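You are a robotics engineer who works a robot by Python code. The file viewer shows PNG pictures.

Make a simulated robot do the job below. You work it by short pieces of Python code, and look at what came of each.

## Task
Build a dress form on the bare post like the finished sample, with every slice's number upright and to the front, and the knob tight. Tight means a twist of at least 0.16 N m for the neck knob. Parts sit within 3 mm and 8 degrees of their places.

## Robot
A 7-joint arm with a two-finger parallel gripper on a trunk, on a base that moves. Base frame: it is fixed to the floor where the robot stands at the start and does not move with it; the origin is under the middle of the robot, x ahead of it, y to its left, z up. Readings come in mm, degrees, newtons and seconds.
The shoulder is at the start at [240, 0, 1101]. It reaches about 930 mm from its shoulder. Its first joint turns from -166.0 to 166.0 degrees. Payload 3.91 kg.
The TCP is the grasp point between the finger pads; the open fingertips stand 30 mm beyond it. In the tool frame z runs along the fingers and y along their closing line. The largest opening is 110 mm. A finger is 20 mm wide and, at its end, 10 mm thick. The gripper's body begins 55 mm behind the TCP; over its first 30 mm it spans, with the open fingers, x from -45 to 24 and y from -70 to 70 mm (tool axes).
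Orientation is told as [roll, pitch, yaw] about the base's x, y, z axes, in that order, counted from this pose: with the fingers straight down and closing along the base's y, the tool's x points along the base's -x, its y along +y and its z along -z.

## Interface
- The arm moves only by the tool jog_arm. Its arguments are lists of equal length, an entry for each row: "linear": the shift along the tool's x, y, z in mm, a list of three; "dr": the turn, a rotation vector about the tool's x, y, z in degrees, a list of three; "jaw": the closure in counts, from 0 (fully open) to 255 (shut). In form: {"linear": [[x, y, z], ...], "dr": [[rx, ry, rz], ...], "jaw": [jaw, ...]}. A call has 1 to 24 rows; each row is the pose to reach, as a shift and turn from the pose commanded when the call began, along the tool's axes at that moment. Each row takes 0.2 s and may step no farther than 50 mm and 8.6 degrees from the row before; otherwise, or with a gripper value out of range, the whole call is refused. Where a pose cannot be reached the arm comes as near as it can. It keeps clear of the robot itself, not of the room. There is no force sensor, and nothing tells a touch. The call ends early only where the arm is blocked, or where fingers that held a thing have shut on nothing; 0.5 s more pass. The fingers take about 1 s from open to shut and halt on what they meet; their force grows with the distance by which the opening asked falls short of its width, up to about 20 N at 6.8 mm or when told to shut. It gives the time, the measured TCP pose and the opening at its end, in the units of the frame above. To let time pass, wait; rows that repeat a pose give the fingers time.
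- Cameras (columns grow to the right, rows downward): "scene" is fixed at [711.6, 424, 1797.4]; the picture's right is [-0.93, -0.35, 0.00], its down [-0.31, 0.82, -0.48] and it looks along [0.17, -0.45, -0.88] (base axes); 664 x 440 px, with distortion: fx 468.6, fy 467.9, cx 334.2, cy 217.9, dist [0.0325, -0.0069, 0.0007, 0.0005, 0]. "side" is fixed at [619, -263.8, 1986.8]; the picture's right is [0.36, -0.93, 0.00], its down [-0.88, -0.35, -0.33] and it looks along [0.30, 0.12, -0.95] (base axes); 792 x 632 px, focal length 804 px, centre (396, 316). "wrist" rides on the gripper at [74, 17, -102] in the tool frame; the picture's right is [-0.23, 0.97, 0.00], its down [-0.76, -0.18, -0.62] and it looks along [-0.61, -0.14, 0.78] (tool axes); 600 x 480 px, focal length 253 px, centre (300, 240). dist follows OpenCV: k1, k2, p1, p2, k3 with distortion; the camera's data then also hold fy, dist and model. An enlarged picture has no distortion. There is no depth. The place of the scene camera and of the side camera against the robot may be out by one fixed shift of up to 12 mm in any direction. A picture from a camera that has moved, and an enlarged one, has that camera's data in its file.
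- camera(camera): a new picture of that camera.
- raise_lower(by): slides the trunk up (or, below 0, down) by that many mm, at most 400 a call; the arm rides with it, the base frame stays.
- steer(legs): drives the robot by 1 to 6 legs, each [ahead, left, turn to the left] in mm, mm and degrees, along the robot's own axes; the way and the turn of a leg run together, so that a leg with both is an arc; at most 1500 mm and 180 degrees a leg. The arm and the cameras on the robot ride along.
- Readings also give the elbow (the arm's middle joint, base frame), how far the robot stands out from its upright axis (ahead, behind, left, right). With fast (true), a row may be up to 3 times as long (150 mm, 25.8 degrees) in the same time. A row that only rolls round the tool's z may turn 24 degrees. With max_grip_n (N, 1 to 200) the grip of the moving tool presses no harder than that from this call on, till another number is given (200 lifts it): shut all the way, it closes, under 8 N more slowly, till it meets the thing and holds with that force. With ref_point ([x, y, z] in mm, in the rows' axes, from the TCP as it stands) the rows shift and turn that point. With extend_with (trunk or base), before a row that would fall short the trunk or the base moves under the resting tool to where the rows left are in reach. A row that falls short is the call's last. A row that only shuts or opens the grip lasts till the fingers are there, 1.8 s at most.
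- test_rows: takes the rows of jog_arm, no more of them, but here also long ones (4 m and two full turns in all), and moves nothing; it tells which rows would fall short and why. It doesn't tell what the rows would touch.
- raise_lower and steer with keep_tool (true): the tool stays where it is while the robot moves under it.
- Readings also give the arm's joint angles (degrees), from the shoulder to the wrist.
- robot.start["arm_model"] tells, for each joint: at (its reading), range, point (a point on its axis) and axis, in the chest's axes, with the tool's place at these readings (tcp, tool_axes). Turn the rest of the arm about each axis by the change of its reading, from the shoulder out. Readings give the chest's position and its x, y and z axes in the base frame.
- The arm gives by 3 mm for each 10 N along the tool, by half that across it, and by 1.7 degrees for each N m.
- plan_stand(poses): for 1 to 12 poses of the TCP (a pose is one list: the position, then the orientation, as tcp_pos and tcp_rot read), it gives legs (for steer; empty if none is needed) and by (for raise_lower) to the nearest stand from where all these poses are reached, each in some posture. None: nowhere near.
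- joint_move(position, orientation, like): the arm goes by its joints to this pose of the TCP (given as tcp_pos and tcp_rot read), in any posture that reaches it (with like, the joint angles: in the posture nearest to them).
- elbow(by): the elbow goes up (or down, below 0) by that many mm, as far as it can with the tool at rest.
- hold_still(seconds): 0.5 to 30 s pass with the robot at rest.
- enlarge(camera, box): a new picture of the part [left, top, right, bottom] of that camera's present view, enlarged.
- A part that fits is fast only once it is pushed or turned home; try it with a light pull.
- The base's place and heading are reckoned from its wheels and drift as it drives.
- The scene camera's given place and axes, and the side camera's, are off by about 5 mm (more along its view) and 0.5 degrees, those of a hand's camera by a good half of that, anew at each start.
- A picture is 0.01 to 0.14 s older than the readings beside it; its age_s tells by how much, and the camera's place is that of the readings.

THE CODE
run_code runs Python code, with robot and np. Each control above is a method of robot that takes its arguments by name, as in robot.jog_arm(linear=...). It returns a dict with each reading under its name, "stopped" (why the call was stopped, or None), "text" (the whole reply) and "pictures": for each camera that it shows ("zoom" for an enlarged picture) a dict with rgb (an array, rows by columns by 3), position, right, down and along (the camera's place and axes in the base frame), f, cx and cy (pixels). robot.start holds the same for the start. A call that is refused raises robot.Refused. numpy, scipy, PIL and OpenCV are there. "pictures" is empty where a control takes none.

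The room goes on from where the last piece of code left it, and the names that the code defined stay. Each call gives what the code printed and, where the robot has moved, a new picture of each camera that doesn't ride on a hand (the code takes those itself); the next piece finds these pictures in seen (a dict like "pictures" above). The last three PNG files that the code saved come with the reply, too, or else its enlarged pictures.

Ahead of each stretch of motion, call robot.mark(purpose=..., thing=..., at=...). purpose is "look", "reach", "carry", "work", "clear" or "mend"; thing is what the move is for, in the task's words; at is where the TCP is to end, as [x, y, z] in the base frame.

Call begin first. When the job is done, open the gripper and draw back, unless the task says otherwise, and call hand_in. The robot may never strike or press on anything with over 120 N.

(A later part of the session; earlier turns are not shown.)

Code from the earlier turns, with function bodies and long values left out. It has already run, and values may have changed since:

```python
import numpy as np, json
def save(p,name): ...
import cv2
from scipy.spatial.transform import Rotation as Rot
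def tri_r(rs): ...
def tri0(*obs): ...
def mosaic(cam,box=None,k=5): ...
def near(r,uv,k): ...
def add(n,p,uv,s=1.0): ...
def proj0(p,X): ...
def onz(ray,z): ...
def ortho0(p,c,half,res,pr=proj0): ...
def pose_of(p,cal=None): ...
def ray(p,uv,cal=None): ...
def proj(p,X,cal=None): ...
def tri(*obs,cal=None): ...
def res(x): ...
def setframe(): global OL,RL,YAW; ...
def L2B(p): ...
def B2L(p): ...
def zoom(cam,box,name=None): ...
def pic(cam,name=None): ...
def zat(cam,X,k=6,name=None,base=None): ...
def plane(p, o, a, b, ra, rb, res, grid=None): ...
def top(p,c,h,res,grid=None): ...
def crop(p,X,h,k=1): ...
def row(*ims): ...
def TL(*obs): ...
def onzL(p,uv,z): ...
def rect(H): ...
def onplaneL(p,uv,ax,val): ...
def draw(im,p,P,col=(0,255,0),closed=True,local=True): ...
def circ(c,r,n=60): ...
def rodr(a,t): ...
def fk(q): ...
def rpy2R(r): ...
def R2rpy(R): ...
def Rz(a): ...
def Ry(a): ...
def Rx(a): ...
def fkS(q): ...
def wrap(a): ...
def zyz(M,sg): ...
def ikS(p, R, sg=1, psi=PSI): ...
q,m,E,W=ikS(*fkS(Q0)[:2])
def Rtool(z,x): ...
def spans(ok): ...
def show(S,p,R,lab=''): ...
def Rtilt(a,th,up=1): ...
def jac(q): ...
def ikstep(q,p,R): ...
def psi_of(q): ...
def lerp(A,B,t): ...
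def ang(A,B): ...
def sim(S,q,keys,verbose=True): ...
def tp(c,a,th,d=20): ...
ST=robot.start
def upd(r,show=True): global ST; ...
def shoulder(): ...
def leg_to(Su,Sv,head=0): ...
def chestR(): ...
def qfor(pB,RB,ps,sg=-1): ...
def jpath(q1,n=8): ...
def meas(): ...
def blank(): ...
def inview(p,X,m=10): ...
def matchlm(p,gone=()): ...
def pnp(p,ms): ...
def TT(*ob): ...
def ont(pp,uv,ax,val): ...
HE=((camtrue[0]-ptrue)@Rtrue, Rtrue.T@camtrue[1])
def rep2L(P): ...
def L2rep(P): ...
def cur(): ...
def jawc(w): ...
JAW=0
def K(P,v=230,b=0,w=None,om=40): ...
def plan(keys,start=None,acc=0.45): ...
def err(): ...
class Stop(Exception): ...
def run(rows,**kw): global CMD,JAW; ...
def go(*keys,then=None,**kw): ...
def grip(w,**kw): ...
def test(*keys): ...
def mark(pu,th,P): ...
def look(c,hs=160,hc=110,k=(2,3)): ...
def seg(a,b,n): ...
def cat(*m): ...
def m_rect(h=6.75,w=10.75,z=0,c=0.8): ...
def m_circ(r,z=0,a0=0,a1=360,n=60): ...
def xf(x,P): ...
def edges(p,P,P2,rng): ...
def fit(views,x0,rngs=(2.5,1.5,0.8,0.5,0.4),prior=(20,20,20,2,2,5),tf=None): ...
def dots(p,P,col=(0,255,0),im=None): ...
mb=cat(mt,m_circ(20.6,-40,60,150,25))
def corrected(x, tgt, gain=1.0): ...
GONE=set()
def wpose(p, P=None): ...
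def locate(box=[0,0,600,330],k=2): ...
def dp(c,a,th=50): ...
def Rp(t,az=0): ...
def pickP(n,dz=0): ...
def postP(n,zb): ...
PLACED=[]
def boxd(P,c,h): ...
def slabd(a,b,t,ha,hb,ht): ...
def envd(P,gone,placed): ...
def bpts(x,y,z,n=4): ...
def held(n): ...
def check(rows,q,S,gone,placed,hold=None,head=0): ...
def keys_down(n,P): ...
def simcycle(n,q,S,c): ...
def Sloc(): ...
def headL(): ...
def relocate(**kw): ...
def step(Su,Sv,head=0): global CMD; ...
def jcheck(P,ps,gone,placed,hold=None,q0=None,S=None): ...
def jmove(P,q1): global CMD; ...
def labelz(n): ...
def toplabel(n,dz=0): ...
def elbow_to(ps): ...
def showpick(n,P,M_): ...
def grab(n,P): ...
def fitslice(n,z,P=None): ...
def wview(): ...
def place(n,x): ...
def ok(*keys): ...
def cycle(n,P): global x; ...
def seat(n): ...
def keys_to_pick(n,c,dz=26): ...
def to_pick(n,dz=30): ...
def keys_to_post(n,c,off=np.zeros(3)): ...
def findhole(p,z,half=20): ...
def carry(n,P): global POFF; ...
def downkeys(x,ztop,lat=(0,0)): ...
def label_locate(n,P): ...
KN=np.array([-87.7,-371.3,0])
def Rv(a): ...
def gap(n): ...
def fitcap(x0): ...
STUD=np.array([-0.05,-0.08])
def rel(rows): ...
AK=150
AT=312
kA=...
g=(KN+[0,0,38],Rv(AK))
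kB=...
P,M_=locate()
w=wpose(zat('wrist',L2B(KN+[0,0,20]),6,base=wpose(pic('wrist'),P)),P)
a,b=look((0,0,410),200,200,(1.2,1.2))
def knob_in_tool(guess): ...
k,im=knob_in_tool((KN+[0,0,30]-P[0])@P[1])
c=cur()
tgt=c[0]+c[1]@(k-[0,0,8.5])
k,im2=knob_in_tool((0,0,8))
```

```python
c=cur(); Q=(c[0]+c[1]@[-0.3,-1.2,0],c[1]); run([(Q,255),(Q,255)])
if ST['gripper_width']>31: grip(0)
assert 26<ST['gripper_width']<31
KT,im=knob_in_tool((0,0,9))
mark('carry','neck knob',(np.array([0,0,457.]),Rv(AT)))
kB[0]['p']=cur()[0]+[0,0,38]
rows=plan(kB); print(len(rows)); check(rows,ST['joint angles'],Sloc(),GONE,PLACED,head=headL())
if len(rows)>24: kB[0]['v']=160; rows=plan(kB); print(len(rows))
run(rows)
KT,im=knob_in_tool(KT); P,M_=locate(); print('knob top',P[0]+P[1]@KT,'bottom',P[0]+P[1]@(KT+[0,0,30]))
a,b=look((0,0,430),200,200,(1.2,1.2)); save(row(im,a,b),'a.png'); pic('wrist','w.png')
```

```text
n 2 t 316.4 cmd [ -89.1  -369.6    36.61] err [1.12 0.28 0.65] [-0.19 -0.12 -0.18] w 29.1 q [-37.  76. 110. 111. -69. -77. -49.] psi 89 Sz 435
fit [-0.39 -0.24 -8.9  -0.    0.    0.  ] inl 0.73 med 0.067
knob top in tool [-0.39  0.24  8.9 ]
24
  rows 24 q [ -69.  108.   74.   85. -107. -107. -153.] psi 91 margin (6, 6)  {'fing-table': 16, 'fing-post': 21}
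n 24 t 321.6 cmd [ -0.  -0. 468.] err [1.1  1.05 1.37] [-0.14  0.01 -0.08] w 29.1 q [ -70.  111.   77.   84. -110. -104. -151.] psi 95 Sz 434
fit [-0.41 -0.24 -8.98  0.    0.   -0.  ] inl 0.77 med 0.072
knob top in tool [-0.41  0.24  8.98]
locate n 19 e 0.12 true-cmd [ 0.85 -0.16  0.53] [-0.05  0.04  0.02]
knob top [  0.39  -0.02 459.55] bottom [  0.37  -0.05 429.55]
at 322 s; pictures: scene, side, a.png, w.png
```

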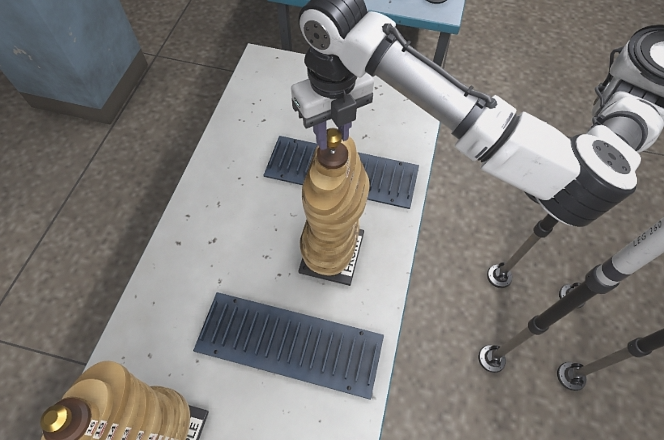

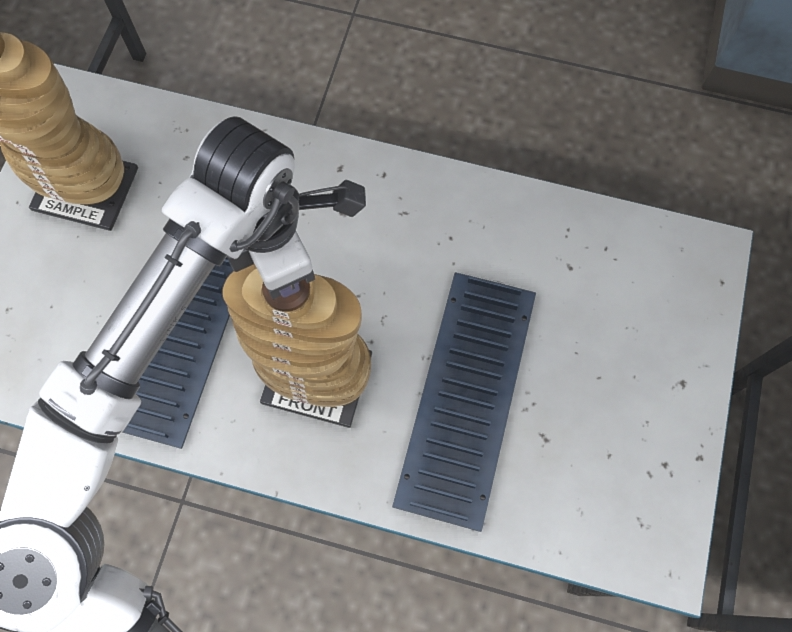

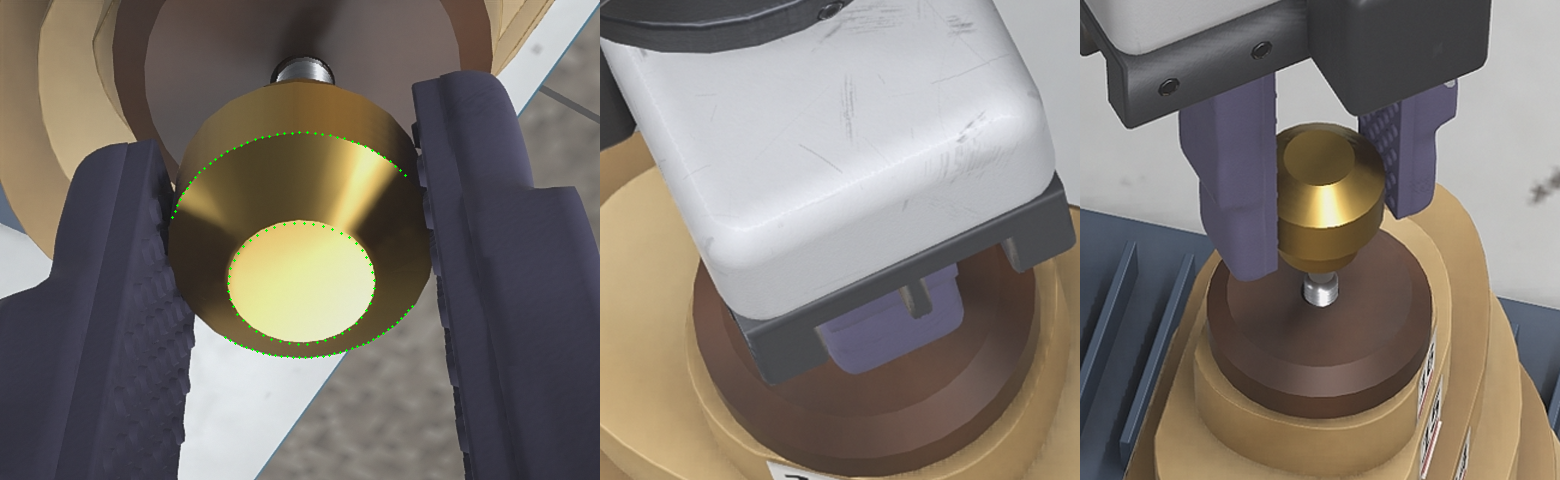

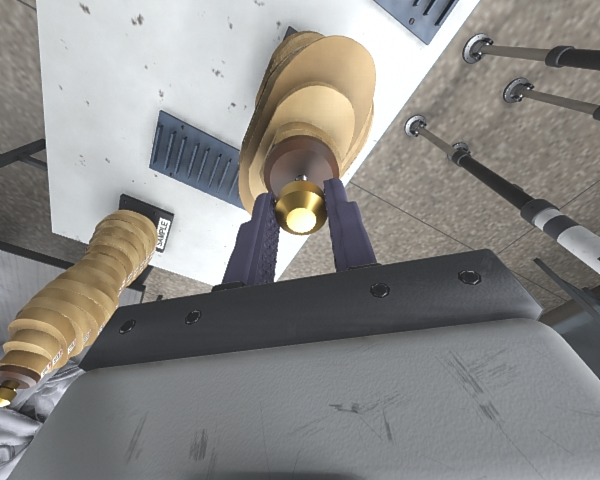

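```python
def knob_world(show=True):
    global KT
    P,M_=locate(); KT,im=knob_in_tool(KT); t=P[0]+P[1]@KT
    a,b=look(t-[0,0,15],130,130,(1.6,1.6)); m=cat(m_circ(7.9,0,n=48),m_circ(14.88,-6.7,60,150,24))
    o,d=ray(b,proj(b,L2B(fit([(b,m)],np.r_[t,0,0,0],(1.5,1,0.6),(5,5,.01,.01,.01,.01))[:3])))
    rw=(L2B(P[0]+P[1]@HE[0]),RL@(t-P[0]-P[1]@HE[0])); X,r=tri_r([(o,d),(rw[0],rw[1]/np.linalg.norm(rw[1]))])
    print('knob top (wrist)',t,'(wrist+scene)',B2L(X),r)
    return t,P,row(cv2.resize(im,None,fx=.85,fy=.85,interpolation=cv2.INTER_AREA),b)
t,P,im=knob_world()
c=cur(); d=np.r_[STUD-t[:2],0]
go(K((c[0]+d+[0,0,-6],c[1]),25,2),K((c[0]+d+[0,0,445.0-t[2]],c[1]),15))
t,P,im=knob_world(); save(im,'a.png')
```

```text
locate n 19 e 0.14 true-cmd [ 1.09 -0.15  0.56] [-0.05  0.07  0.03]
fit [-0.41 -0.25 -8.98  0.    0.   -0.  ] inl 0.77 med 0.071
knob top in tool [-0.41  0.25  8.98]
fit [  0.53  -0.12 459.58  -0.     0.     0.  ] inl 0.65 med 0.126
knob top (wrist) [  0.62  -0.01 459.58] (wrist+scene) [  0.57  -0.06 459.63] [0.06, 0.06]
n 5 t 322.9 cmd [ -0.67  -0.07 453.42] err [1.37 2.36 2.54] [ 0.06 -0.22 -0.08] w 29.1 q [ -70.  110.   77.   86. -109. -103. -152.] psi 95 Sz 435
locate n 19 e 0.09 true-cmd [0.72 0.07 2.42] [ 0.04 -0.22 -0.02]
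fit [-0.16 -0.26 -8.8   0.    0.    0.  ] inl 0.72 med 0.062
knob top in tool [-0.16  0.26  8.8 ]
fit [ -0.35   0.44 447.04   0.    -0.     0.  ] inl 0.64 med 0.088
knob top (wrist) [ -0.21  -0.06 447.04] (wrist+scene) [ -0.31   0.16 446.69] [0.02, 0.02]
at 323 s; pictures: scene, side, a.png
```

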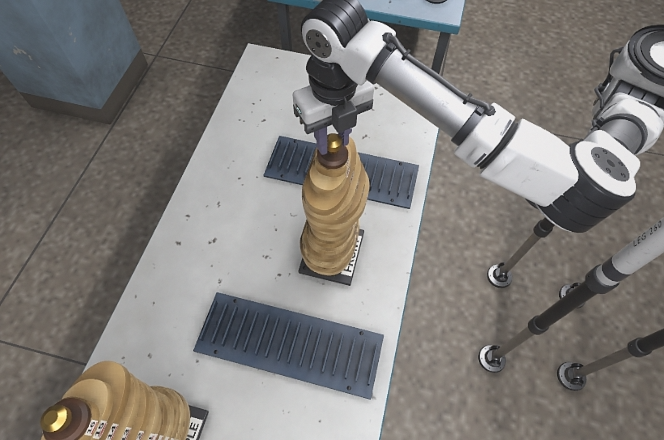

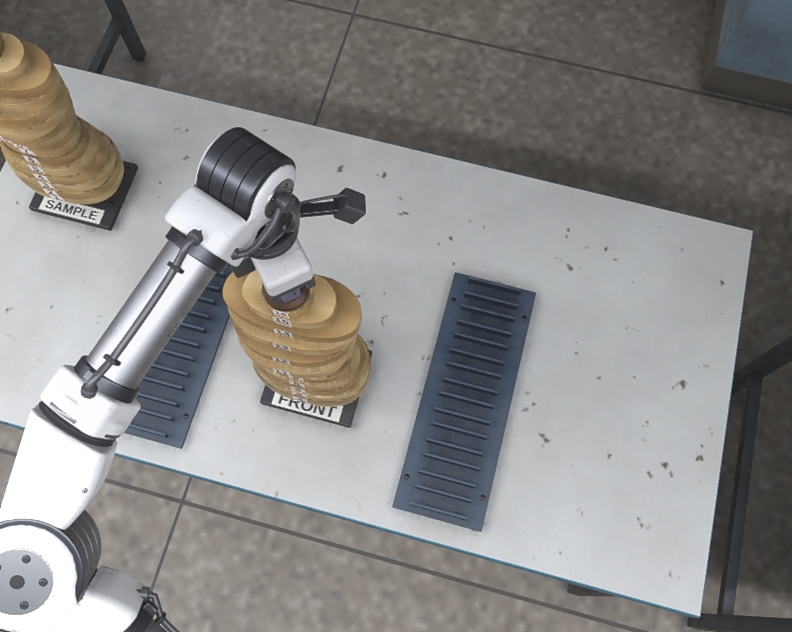

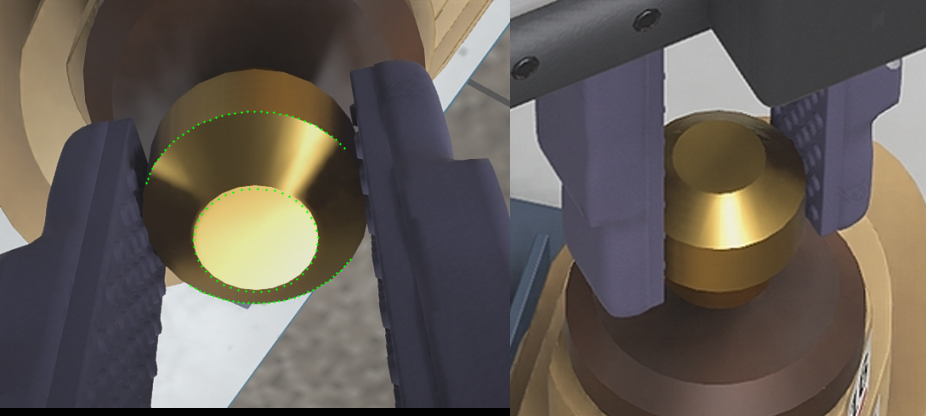

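```python
def rollrows(deg,dz=0,j=255,mx=21,c=None,dxy=(0,0)):
    c=c or cur()
    for n in range(2,40):
        w=np.ones(n); w[0]=w[-1]=0.45
        if abs(deg)/w.sum()<=mx: break
    s=np.cumsum(w)/w.sum()
    return [((c[0]+np.array([dxy[0],dxy[1],dz])*t,c[1]@Rz(deg*t)),j) for t in s]
mark('work','neck knob',(np.array([0,0,449.]),cur()[1]))
rows=rollrows(305,-1.0,mx=17); print(len(rows),robot.test_rows(**rel(rows))['text'])
try: run(rows)
except robot.Refused as e:
    print(e); run(rollrows(305,0,mx=17))
t,P,im=knob_world(); save(im,'a.png')
```

```text
20 every row is in reach
n 20 t 327.3 cmd [ -0.67  -0.07 452.42] err [1.3  2.66 2.94] [-0.32 -0.65  0.32] w 29.0 q [ -70.  106.   74.   86. -106. -106.  152.] psi 90 Sz 435
locate n 11 e 0.17 true-cmd [1.08 0.41 1.95] [-0.16 -0.47  0.61]
fit [ 0.2  -0.39 -7.86  0.    0.   -0.  ] inl 0.65 med 0.054
knob top in tool [0.2  0.39 7.86]
fit [ -0.19   0.53 446.52  -0.    -0.     0.  ] inl 0.26 med 0.160
knob top (wrist) [  0.72  -0.05 446.52] (wrist+scene) [  0.04  -0.06 445.63] [0.1, 0.1]
at 327 s; pictures: scene, side, a.png
```

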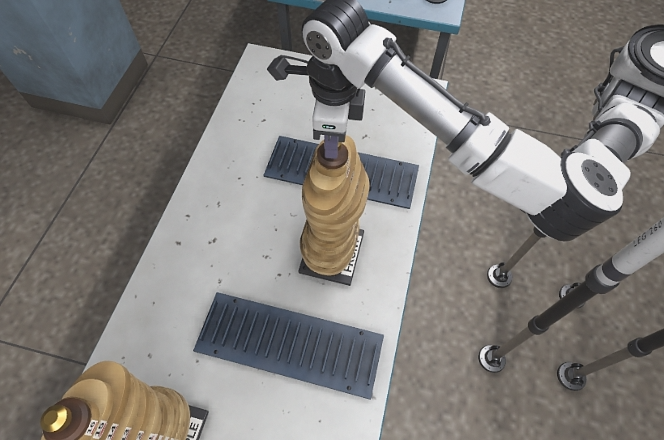

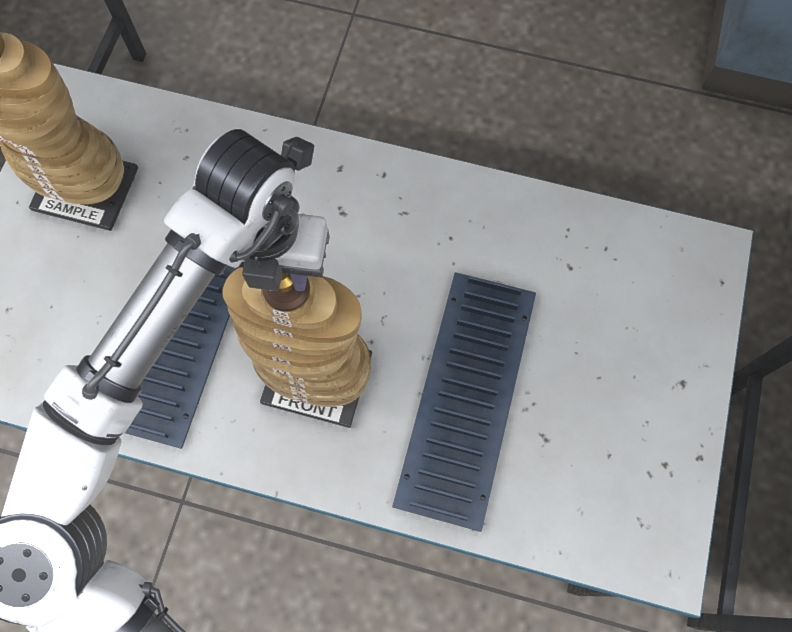

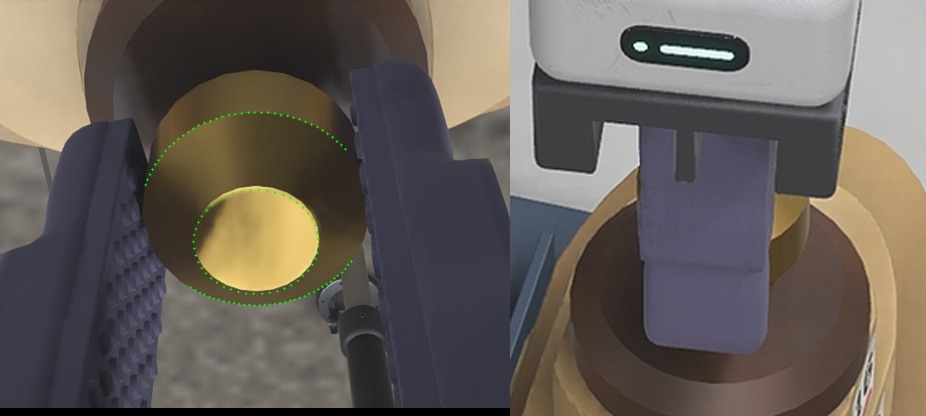

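```python
def knob_z():
    global KT
    P,M_=locate(); KT,im=knob_in_tool(KT); o=P[0]+P[1]@HE[0]; d=P[1]@(KT-HE[0]); s=((STUD-o[:2])@d[:2])/(d[:2]@d[:2]); t=o+s*d
    print('knob top on axis',t,'tool',P[0]); return t,P,cv2.resize(im,None,fx=.7,fy=.7,interpolation=cv2.INTER_AREA)
t0,P,i0=knob_z()
c=cur(); go(K((c[0]+[0,0,3.2],c[1]),15))
t1,P,i1=knob_z(); save(row(i0,i1),'a.png')
```

```text
locate n 10 e 0.16 true-cmd [0.95 0.37 1.92] [-0.16 -0.48  0.61]
fit [ 0.19 -0.39 -7.88  0.    0.   -0.  ] inl 0.65 med 0.057
knob top in tool [0.19 0.39 7.88]
knob top on axis [ -0.04  -0.02 445.51] tool [  0.28   0.3  454.34]
n 2 t 327.7 cmd [ -0.67  -0.07 455.62] err [ 1.3   2.66 -0.26] [-0.21 -0.73  0.22] w 29.0 q [ -70.  106.   74.   86. -106. -106.  152.] psi 90 Sz 435
locate n 10 e 0.09 true-cmd [ 1.22 -0.04 -1.25] [-0.13 -0.42  0.32]
fit [ 0.2  -0.39 -7.85  0.    0.    0.  ] inl 0.63 med 0.059
knob top in tool [0.2  0.39 7.85]
knob top on axis [ -0.08  -0.4  445.12] tool [  0.55  -0.11 454.37]
at 328 s; pictures: scene, side, a.png
```

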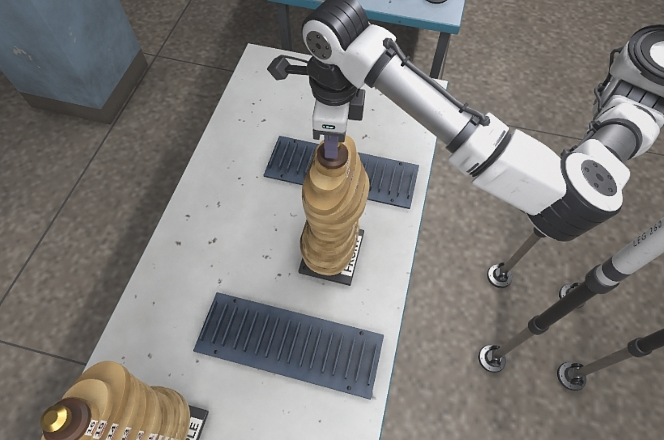

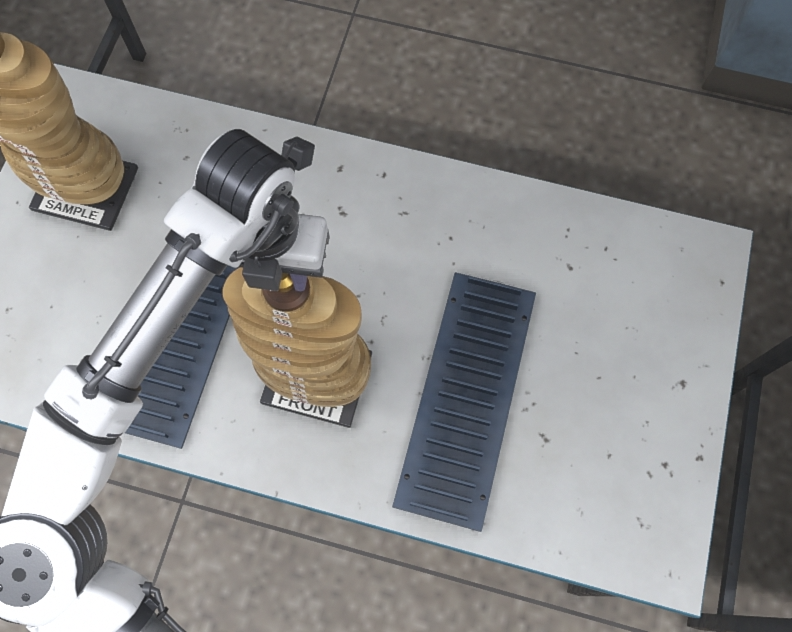

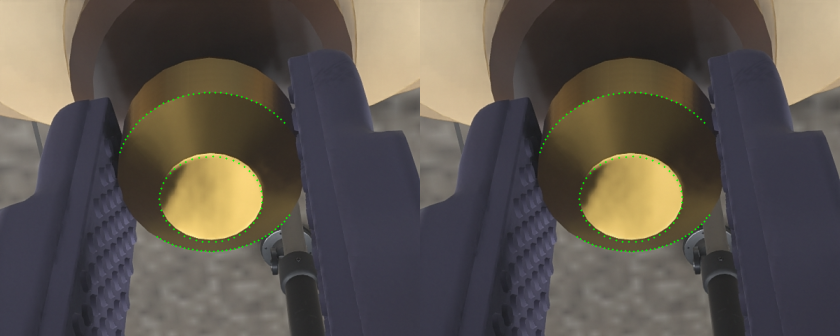

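```python
def back(deg,dz=0,dxy=(0,0)):
    j=jawc(39); run([(cur(),j)]+rollrows(-deg,dz,j,23,dxy=dxy))
def scene_knob(z0):
    a,b=look((0,0,z0-15),130,130,(1.6,1.6)); m=cat(m_circ(7.9,0,n=48),m_circ(14.88,-6.7,90,170,24))
    x=fit([(b,m)],np.r_[STUD,z0,0,0,0],(1.8,1,0.6),(.5,.01,5,.01,.01,.01)); return x[2],dots(b,xf(x,m[0]))
back(310,-2.0)
t,P,i0=knob_z(); z,i1=scene_knob(t[2]); print('scene z',z); save(row(i0,i1),'a.png')
```

```text
n 16 t 331.6 cmd [ -0.67  -0.07 453.62] err [0.02 1.77 0.64] [-0.35 -0.08  0.12] w 39.4 q [ -72.  117.   84.   86. -116.  -97. -154.] psi 105 Sz 435
locate n 16 e 0.10 true-cmd [-0.73 -0.72 -0.47] [-0.13 -0.08  0.18]
fit [ 0.53  1.21 -7.3   0.    0.    0.  ] inl 0.74 med 0.057
knob top in tool [ 0.53 -1.21  7.3 ]
knob top on axis [ -0.23  -0.2  445.71] tool [ -1.4   -0.79 453.15]
fit [ -0.15  -0.08 445.24  -0.     0.     0.  ] inl 0.65 med 0.103
scene z 445.23550274877323
at 332 s; pictures: scene, side, a.png
```

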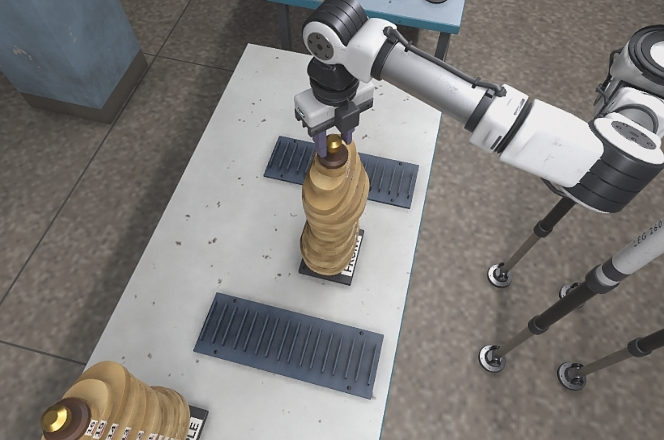

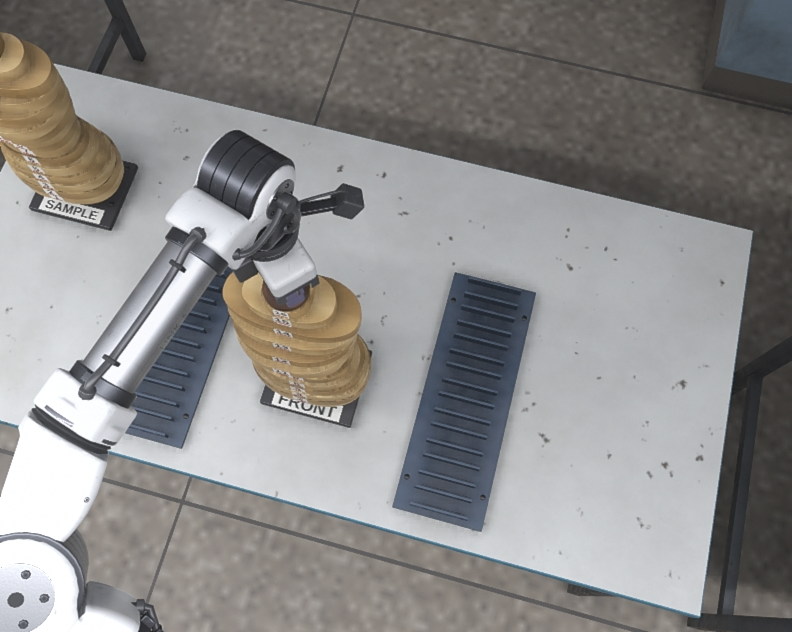

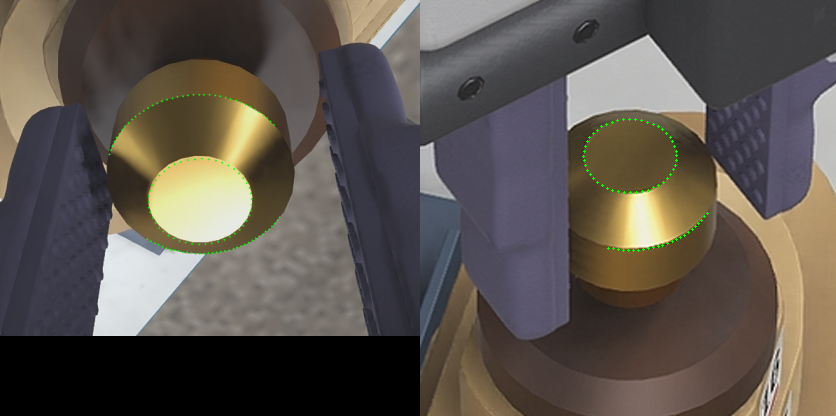

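```python
def stroke(P,deg,dz,mx=20):
    c=cur(); Q=(c[0]+np.r_[STUD-P[0][:2],0]*0.9,c[1])
    rows=[(Q,JAW),(Q,255)]+rollrows(deg,dz,255,mx,c=Q)
    if np.linalg.norm(Q[0]-c[0])<0.4: rows=[(c,255)]+rollrows(deg,dz,255,mx,c=c)
    assert 'every' in robot.test_rows(**rel(rows))['text']; run(rows)
ims=[]
for i in range(2):
    stroke(P,310,-1.6); locate()
    back(310); t,P,i0=knob_z(); z,i1=scene_knob(t[2]-0.3); print('scene z',z); ims+=[i0,i1]
    if z<441.6: break
save(row(*ims),'a.png')
```

```text
n 19 t 336.2 cmd [  0.55   0.57 452.02] err [1.12 2.44 0.74] [ 0.02 -0.2  -0.28] w 29.2 q [ -69.  106.   74.   86. -105. -107.  152.] psi 89 Sz 435
locate n 11 e 0.11 true-cmd [ 0.01 -0.24  0.26] [ 0.09 -0.14 -0.15]
n 16 t 340.4 cmd [  0.55   0.57 452.02] err [-0.76 -0.71  0.44] [-0.14 -0.15  0.22] w 39.1 q [ -72.  115.   83.   86. -115.  -98. -155.] psi 103 Sz 435
locate n 16 e 0.11 true-cmd [-0.41 -1.11 -0.09] [-0.15 -0.13  0.31]
fit [ 0.02  0.11 -7.05  0.    0.   -0.  ] inl 0.73 med 0.055
knob top in tool [ 0.02 -0.11  7.05]
knob top on axis [ -0.04  -0.07 444.14] tool [  0.14  -0.54 451.93]
fit [ -0.15  -0.08 444.2   -0.     0.     0.  ] inl 0.71 med 0.140
scene z 444.1978796089134
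n 19 t 345.0 cmd [  0.38   0.98 450.42] err [0.31 1.1  0.84] [-0.11  0.09 -0.18] w 29.2 q [ -69.  105.   73.   86. -104. -108.  152.] psi 88 Sz 435
locate n 11 e 0.11 true-cmd [-0.51 -0.32  0.66] [-0.07  0.08 -0.1 ]
n 16 t 349.4 cmd [  0.38   0.98 450.42] err [ 0.48  1.89 -0.46] [-0.13 -0.29  0.12] w 39.4 q [ -72.  114.   83.   86. -114.  -98. -155.] psi 102 Sz 435
locate n 16 e 0.10 true-cmd [-0.49 -0.62 -0.26] [-0.09 -0.23  0.27]
fit [ 0.39 -0.26 -6.    0.    0.    0.  ] inl 0.73 med 0.052
knob top in tool [0.39 0.26 6.  ]
knob top on axis [ -0.02  -0.06 444.06] tool [ -0.11   0.36 450.16]
fit [ -0.14  -0.08 443.09  -0.     0.     0.  ] inl 0.72 med 0.098
scene z 443.09424750526284
at 349 s; pictures: scene, side, a.png
```

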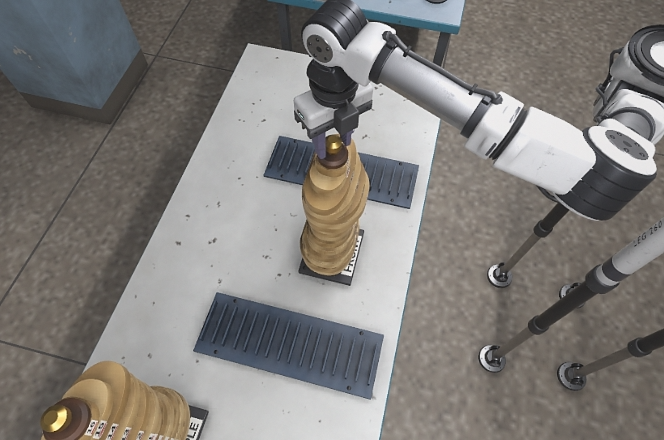

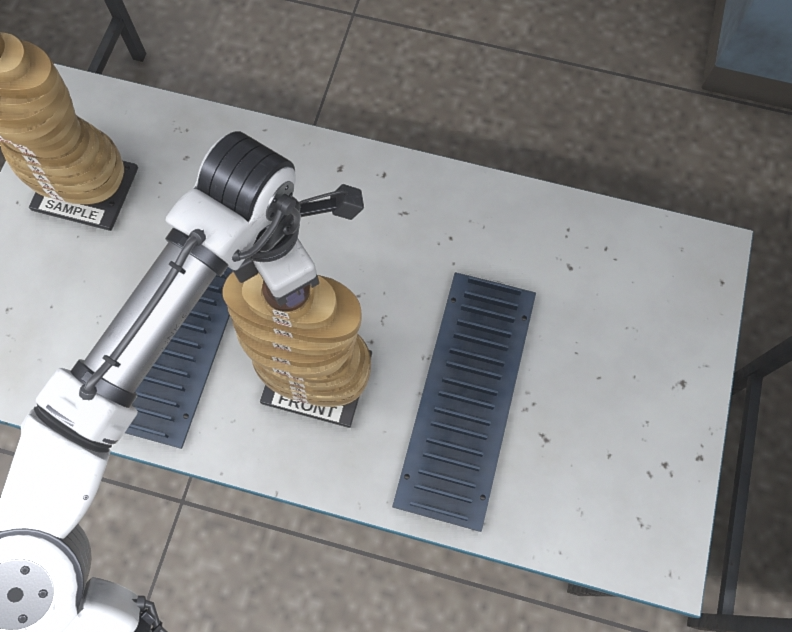

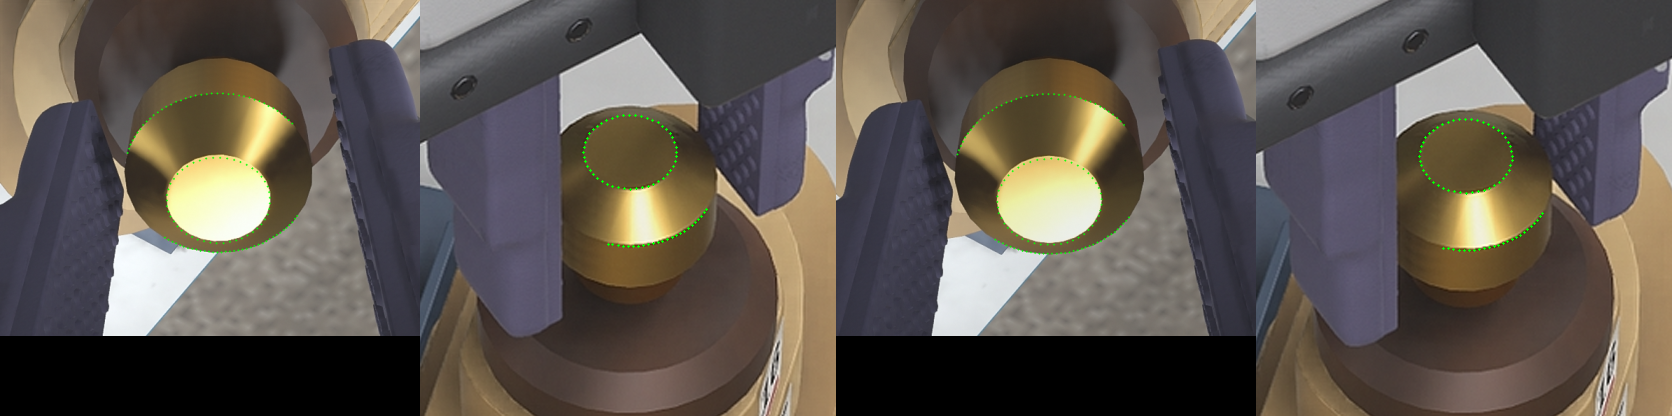

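```python
ims=[]
for i in range(2):
    z0=z; stroke(P,310,-1.05); locate()
    back(310); t,P,i0=knob_z(); z,i1=scene_knob(z0-1.0); print('scene z',z); ims+=[i0,i1]
    if z0-z<0.85: break
save(row(*ims),'a.png')
```

```text
n 18 t 353.8 cmd [  0.38   0.98 449.37] err [-0.48  1.27 -1.61] [-0.1  -0.01 -0.18] w 29.0 q [ -70.  107.   75.   86. -107. -105.  152.] psi 92 Sz 435
locate n 11 e 0.16 true-cmd [-0.76 -0.79 -0.5 ] [-0.12  0.05 -0.03]
n 16 t 357.8 cmd [  0.38   0.98 449.37] err [-0.82  0.8  -1.41] [-0.06 -0.21  0.02] w 39.0 q [ -72.  114.   83.   86. -114.  -98. -155.] psi 102 Sz 434
locate n 16 e 0.12 true-cmd [-0.46 -0.92  0.08] [ 0.04 -0.14  0.13]
fit [ 0.22  0.13 -6.24 -0.    0.    0.  ] inl 0.73 med 0.054
knob top in tool [ 0.22 -0.13  6.24]
knob top on axis [  0.15   0.06 443.13] tool [ -0.08   0.06 449.45]
fit [ -0.14  -0.08 442.02  -0.     0.     0.  ] inl 0.68 med 0.110
scene z 442.02100036294286
n 18 t 362.3 cmd [  0.38   0.98 448.32] err [-0.27  1.35 -0.26] [-0.09 -0.11  0.62] w 29.2 q [ -70.  107.   75.   86. -106. -105.  151.] psi 91 Sz 435
locate n 10 e 0.13 true-cmd [-0.87 -1.07 -0.26] [-0.04  0.05  0.73]
n 16 t 366.4 cmd [  0.38   0.98 448.32] err [-0.61  0.88 -0.16] [-0.2  -0.36  0.12] w 39.2 q [ -72.  114.   83.   87. -114.  -98. -156.] psi 102 Sz 435
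locate n 17 e 0.12 true-cmd [-0.8  -1.28 -0.18] [-0.08 -0.28  0.22]
fit [ 0.42  0.36 -5.82  0.    0.    0.  ] inl 0.73 med 0.052
knob top in tool [ 0.42 -0.36  5.82]
knob top on axis [ -0.01  -0.06 441.85] tool [ -0.42  -0.29 448.14]
fit [ -0.12  -0.08 441.37   0.     0.     0.  ] inl 0.68 med 0.116
scene z 441.3723201512453
at 366 s; pictures: scene, side, a.png
```

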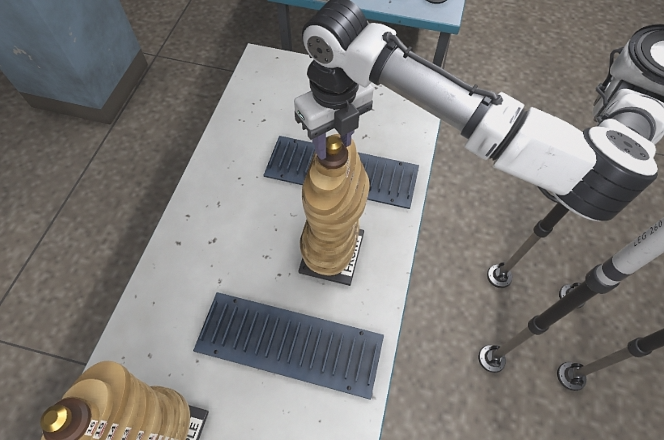

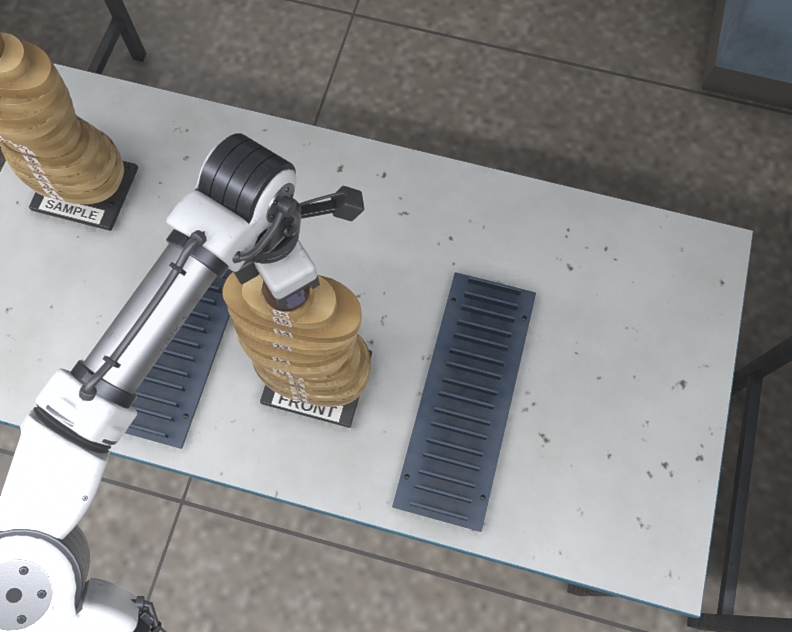

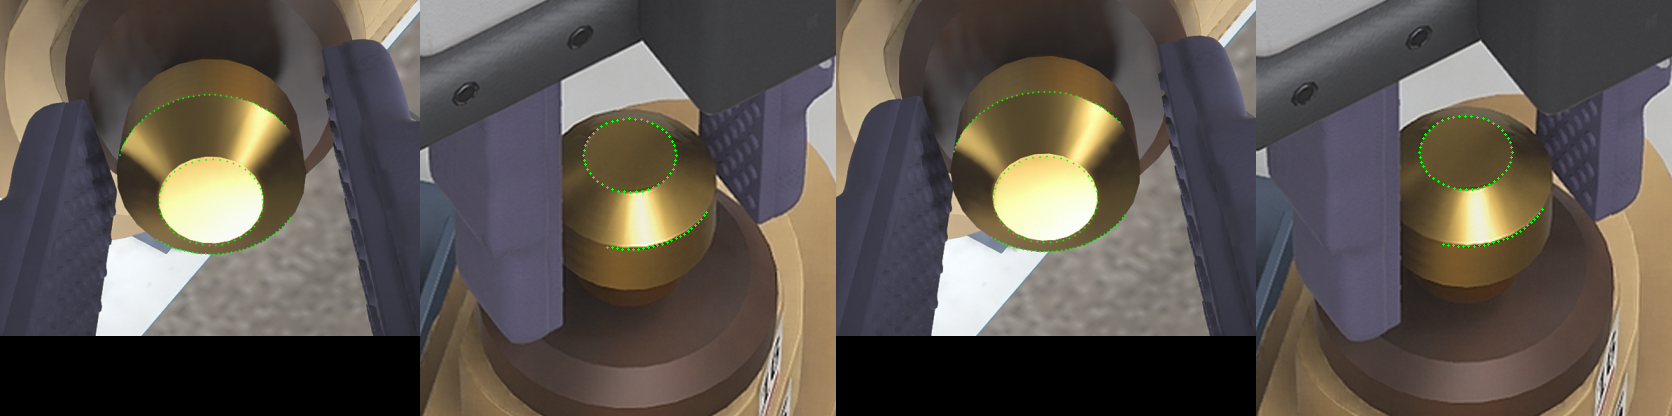

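```python
e0=err()[1][2]
stroke(P,30,0,mx=7); e1=err()[1][2]; P1,M_=locate()
print('twist lag',e1-e0,'->',(e1-e0)/1.7,'N m')
z,i1=scene_knob(441.3); print(z)
a,b=look((0,0,420),90,90,(3,3)); im=np.array(b['rgb'])
for r_,z_ in((10,410.3),(21.85,410.3)): draw(im,b,circ([0,0,z_],r_))
save(row(i1,b,im),'a.png')
```

```text
n 7 t 368.6 cmd [  0.38   0.98 448.32] err [-0.08  1.24 -0.06] [-0.13 -0.25  0.32] w 29.2 q [ -71.  111.   79.   86. -110. -101. -127.] psi 97 Sz 435
locate n 21 e 0.13 true-cmd [-0.23 -1.06 -0.17] [-0.07 -0.22  0.78]
twist lag 0.19999987078406695 -> 0.11764698281415703 N m
fit [ -0.14  -0.08 441.68   0.     0.    -0.  ] inl 0.64 med 0.137
441.6799395178109
at 369 s; pictures: scene, side, a.png
```

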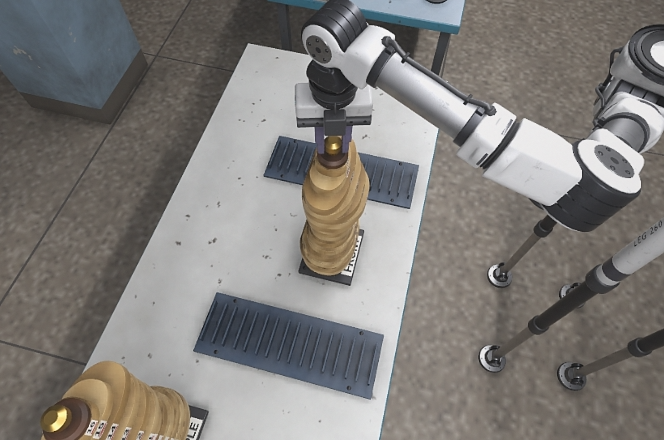

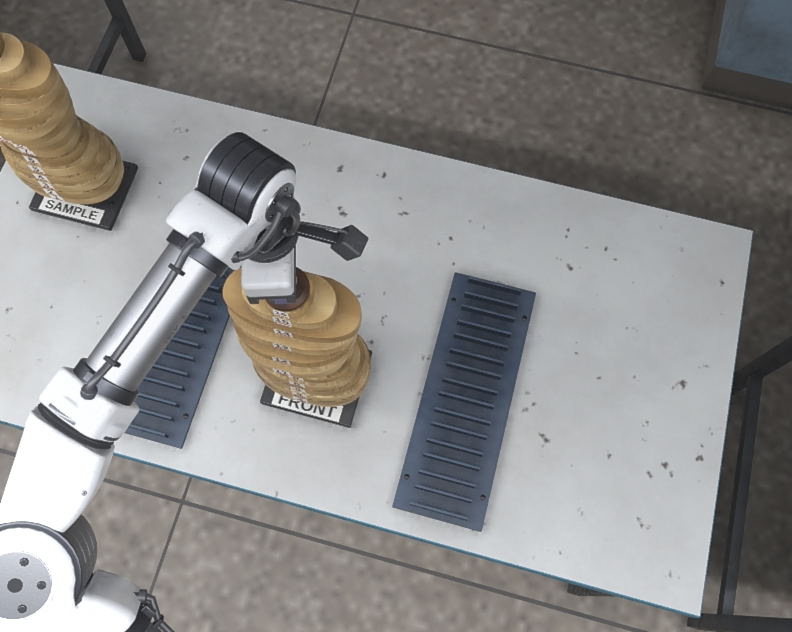

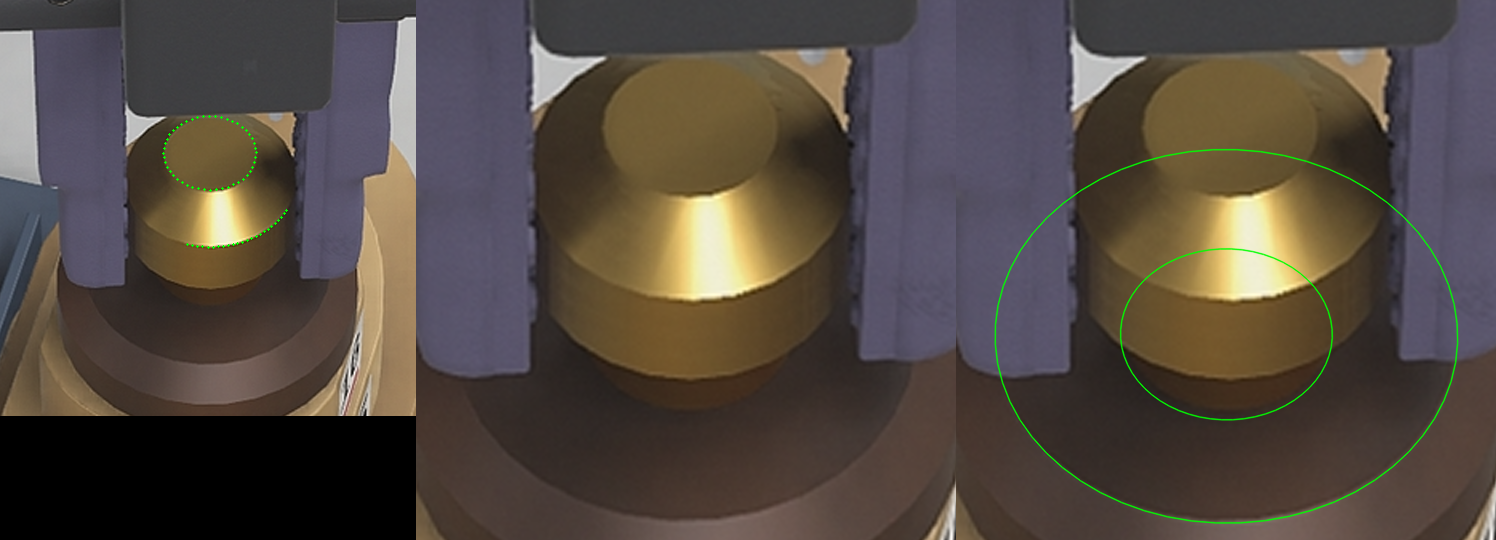

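```python
def yawv():
    o=[]
    for k in(2,3):
        P,_=locate(k=k); o.append(np.degrees(Rot.from_matrix(P[1]@cur()[1].T).as_rotvec())[2])
    return np.mean(o)
y1=yawv(); r1=err()[1][2]; q1=ST['joint angles']
c=cur(); mark('clear','neck knob',(np.array([-150,-200,520.]),c[1])); grip(50)
y2=yawv(); r2=err()[1][2]
print('spring-back vision %.2f deg, reading %.2f deg -> %.2f N m'%(y1-y2,r1-r2,(y1-y2)/1.7),q1,ST['joint angles'])
z,i1=scene_knob(441.3); print(z); save(row(i1,pic('wrist')),'a.png')
```

```text
locate n 24 e 0.12 true-cmd [-0.31 -1.07 -0.18] [-0.07 -0.23  0.78]
locate n 24 e 0.15 true-cmd [-0.37 -0.58 -0.08] [-0.11 -0.23  0.76]
n 1 t 369.3 cmd [  0.38   0.98 448.32] err [ 1.32  2.32 -0.76] [-0.04 -0.22 -0.08] w 50.2 q [ -71.  111.   79.   86. -110. -101. -127.] psi 97 Sz 435
locate n 23 e 0.09 true-cmd [ 0.82 -0.68 -0.22] [ 0.02 -0.17  0.04]
locate n 24 e 0.15 true-cmd [ 0.79 -0.59 -0.22] [ 0.01 -0.17  0.03]
spring-back vision 0.74 deg, reading 0.40 deg -> 0.43 N m [-70.9, 110.6, 78.9, 86.4, -110.3, -101.4, -127.2] [-70.7, 110.6, 79.0, 86.1, -110.2, -101.4, -126.6]
fit [ -0.14  -0.08 441.68   0.     0.    -0.  ] inl 0.58 med 0.147
441.68110811163484
at 369 s; pictures: scene, side, a.png
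```

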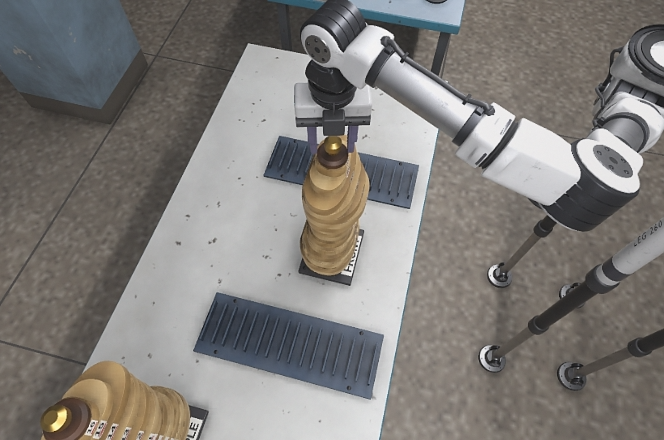

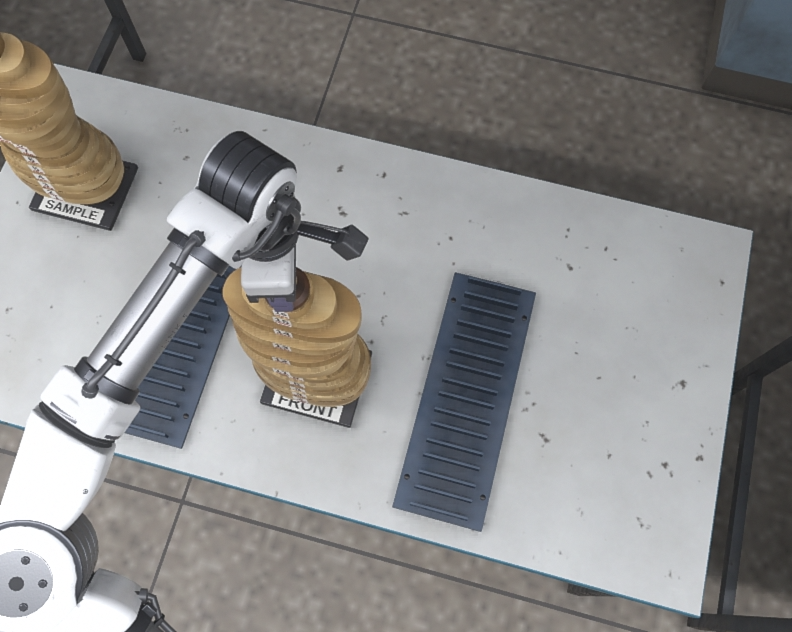

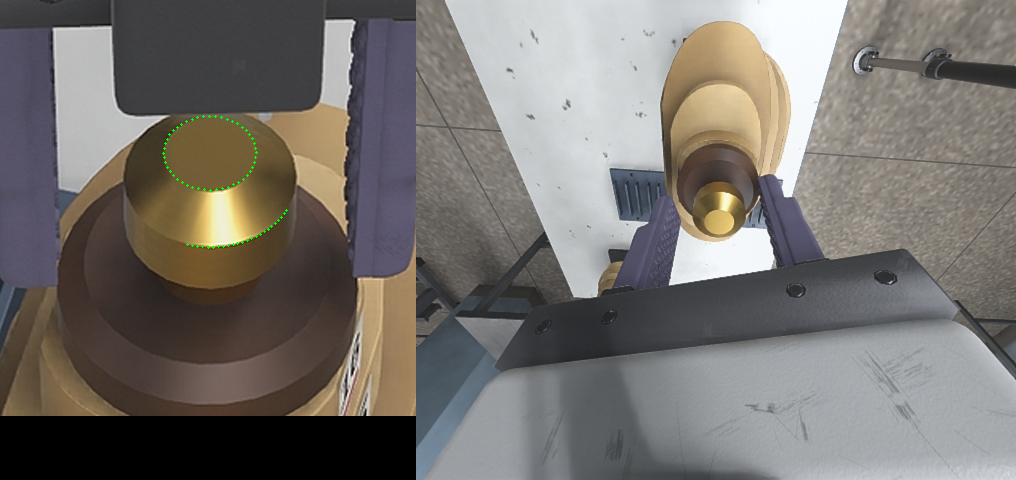

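```python
c=cur(); ks=[K((c[0]+[0,0,45],c[1]),110,15),K(((-150,-230,455),Rz(20)@Rx(15)@c[1]),w=110)]
rows=plan(ks); check(rows[1:],ST['joint angles'],Sloc(),GONE,PLACED,head=headL()); ok(*ks); go(*ks)
a,b=look((0,0,425),230,170,(1.1,1.5))
m=m_circ(7.9,0,n=48); xk=fit([(a,m),(b,m)],[0,0,441.4,0,0,0],(1.2,0.7,0.5),(5,5,5,.01,.01,.01))
m=m_circ(21.85,0,60,220,40); mb=m_circ(21.85,0,20,190,40); xc=fit([(a,m),(b,mb)],[0.3,-0.2,410.3,0,0,0],(1.2,0.7,0.5),(5,5,5,.01,.01,.01))
save(row(a,b),'a.png')
M_=wpose(mosaic('wrist',[0,0,600,400],2)); save(M_,'b.png')
```

```text
rows 9 q [ -75.  124.   73.  113. -122. -103. -168.] psi 113 margin (0, 2) FAIL {}
Traceback (most recent call last):
  File "code82", line 3, in <module>
    rows=plan(ks); check(rows[1:],ST['joint angles'],Sloc(),GONE,PLACED,head=headL()); ok(*ks); go(*ks)
                                                                                       ~~^^^^^
  File "code44", line 9, in ok
    if 'every row' not in t: raise Stop(t)
                             ^^^^^^^^^^^^^
Stop: would fall short: row 8, 9, 10 (row 8: the arm would meet the robot's body; short by 30.0 mm and 3.0 degrees; another posture of the arm reaches the last pose; with extend_with the robot looks for a place from which the rows are in reach)
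at 369 s; pictures: scene, side
```

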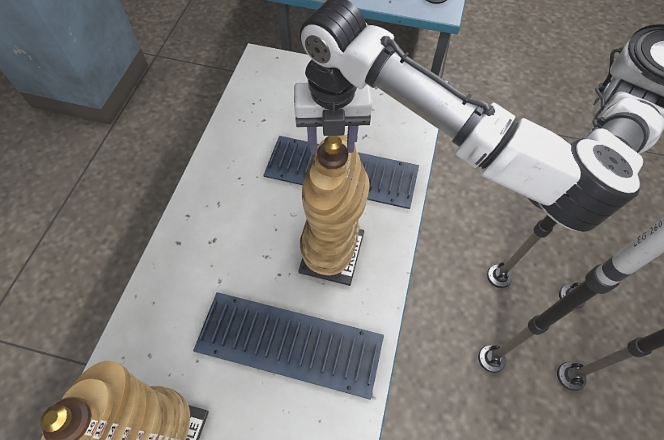

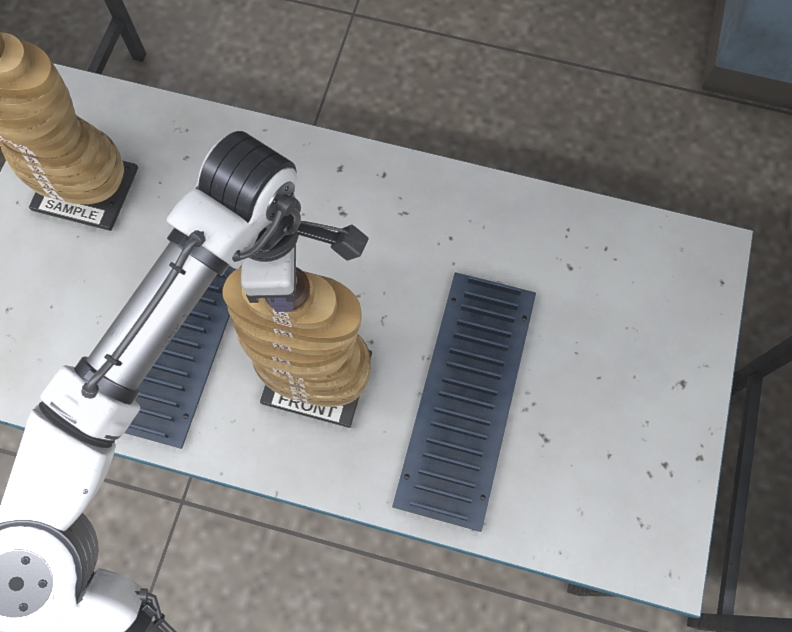

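```python
c=cur(); wb=pic('wrist')
for p_,R_ in(((-150,-200,400),Ry(-35)@Rv(250)),((-140,-170,400),Rz(25)@Ry(-40)@Rv(200)),((-140,-170,380),Rz(35)@Ry(-45)@Rv(190))):
    ks=[K((c[0]+[0,0,45],c[1]),110,15),K(((-75,-85,490),lerp(c,(c[0],R_),0.4)[1]),b=50,w=110),K((p_,R_))]
    rows=plan(ks); check(rows[1:],ST['joint angles'],Sloc(),GONE,PLACED,head=headL()); test(*ks)
    print(proj(wpose(dict(wb),(np.array(p_,float),R_)),L2B([[0,0,440],[0,0,250],[0,0,40],[219,488,440],[219,488,50]])).round().tolist())
blank()
```

```text
rows 10 q [ -85.  107.   61.  146.  -91.  -77. -140.] psi 100 margin (1, 4) FAIL {}
11 rows: would fall short: row 10, 11 (row 10: joint 4 at its end (1 is at the shoulder); short by 8.0 mm and 2.0 degrees; the last pose is in reach with the trunk moved by -50.0 mm; with extend_with the robot looks for a place from which the rows are in reach)
[[290.0, 361.0], [349.0, 248.0], [391.0, 167.0], [336.0, 403.0], [381.0, 290.0]]
  rows 12 q [ -81.  114.   66.  146.  -83.  -87. -118.] psi 109 margin (1, 4) FAIL {}
13 rows: would fall short: row 12, 13 (row 12: joint 4 at its end (1 is at the shoulder); short by 8.0 mm and 2.0 degrees; the last pose is in reach with the trunk moved by -50.0 mm; with extend_with the robot looks for a place from which the rows are in reach)
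[[358.0, 305.0], [362.0, 168.0], [366.0, 47.0], [431.0, 306.0], [428.0, 183.0]]
  rows 13 q [ -74.  121.   74.  147.  -78.  -90. -125.] psi 117 margin (0, 4) FAIL {}
14 rows: would fall short: row 13, 14 (row 13: joint 4 at its end (1 is at the shoulder); short by 17.0 mm and 5.0 degrees; the last pose is in reach with the trunk moved by -100.0 mm; with extend_with the robot looks for a place from which the rows are in reach)
[[353.0, 298.0], [345.0, 160.0], [337.0, 25.0], [418.0, 278.0], [407.0, 157.0]]
at 369 s; pictures: scene, side, a.png
```

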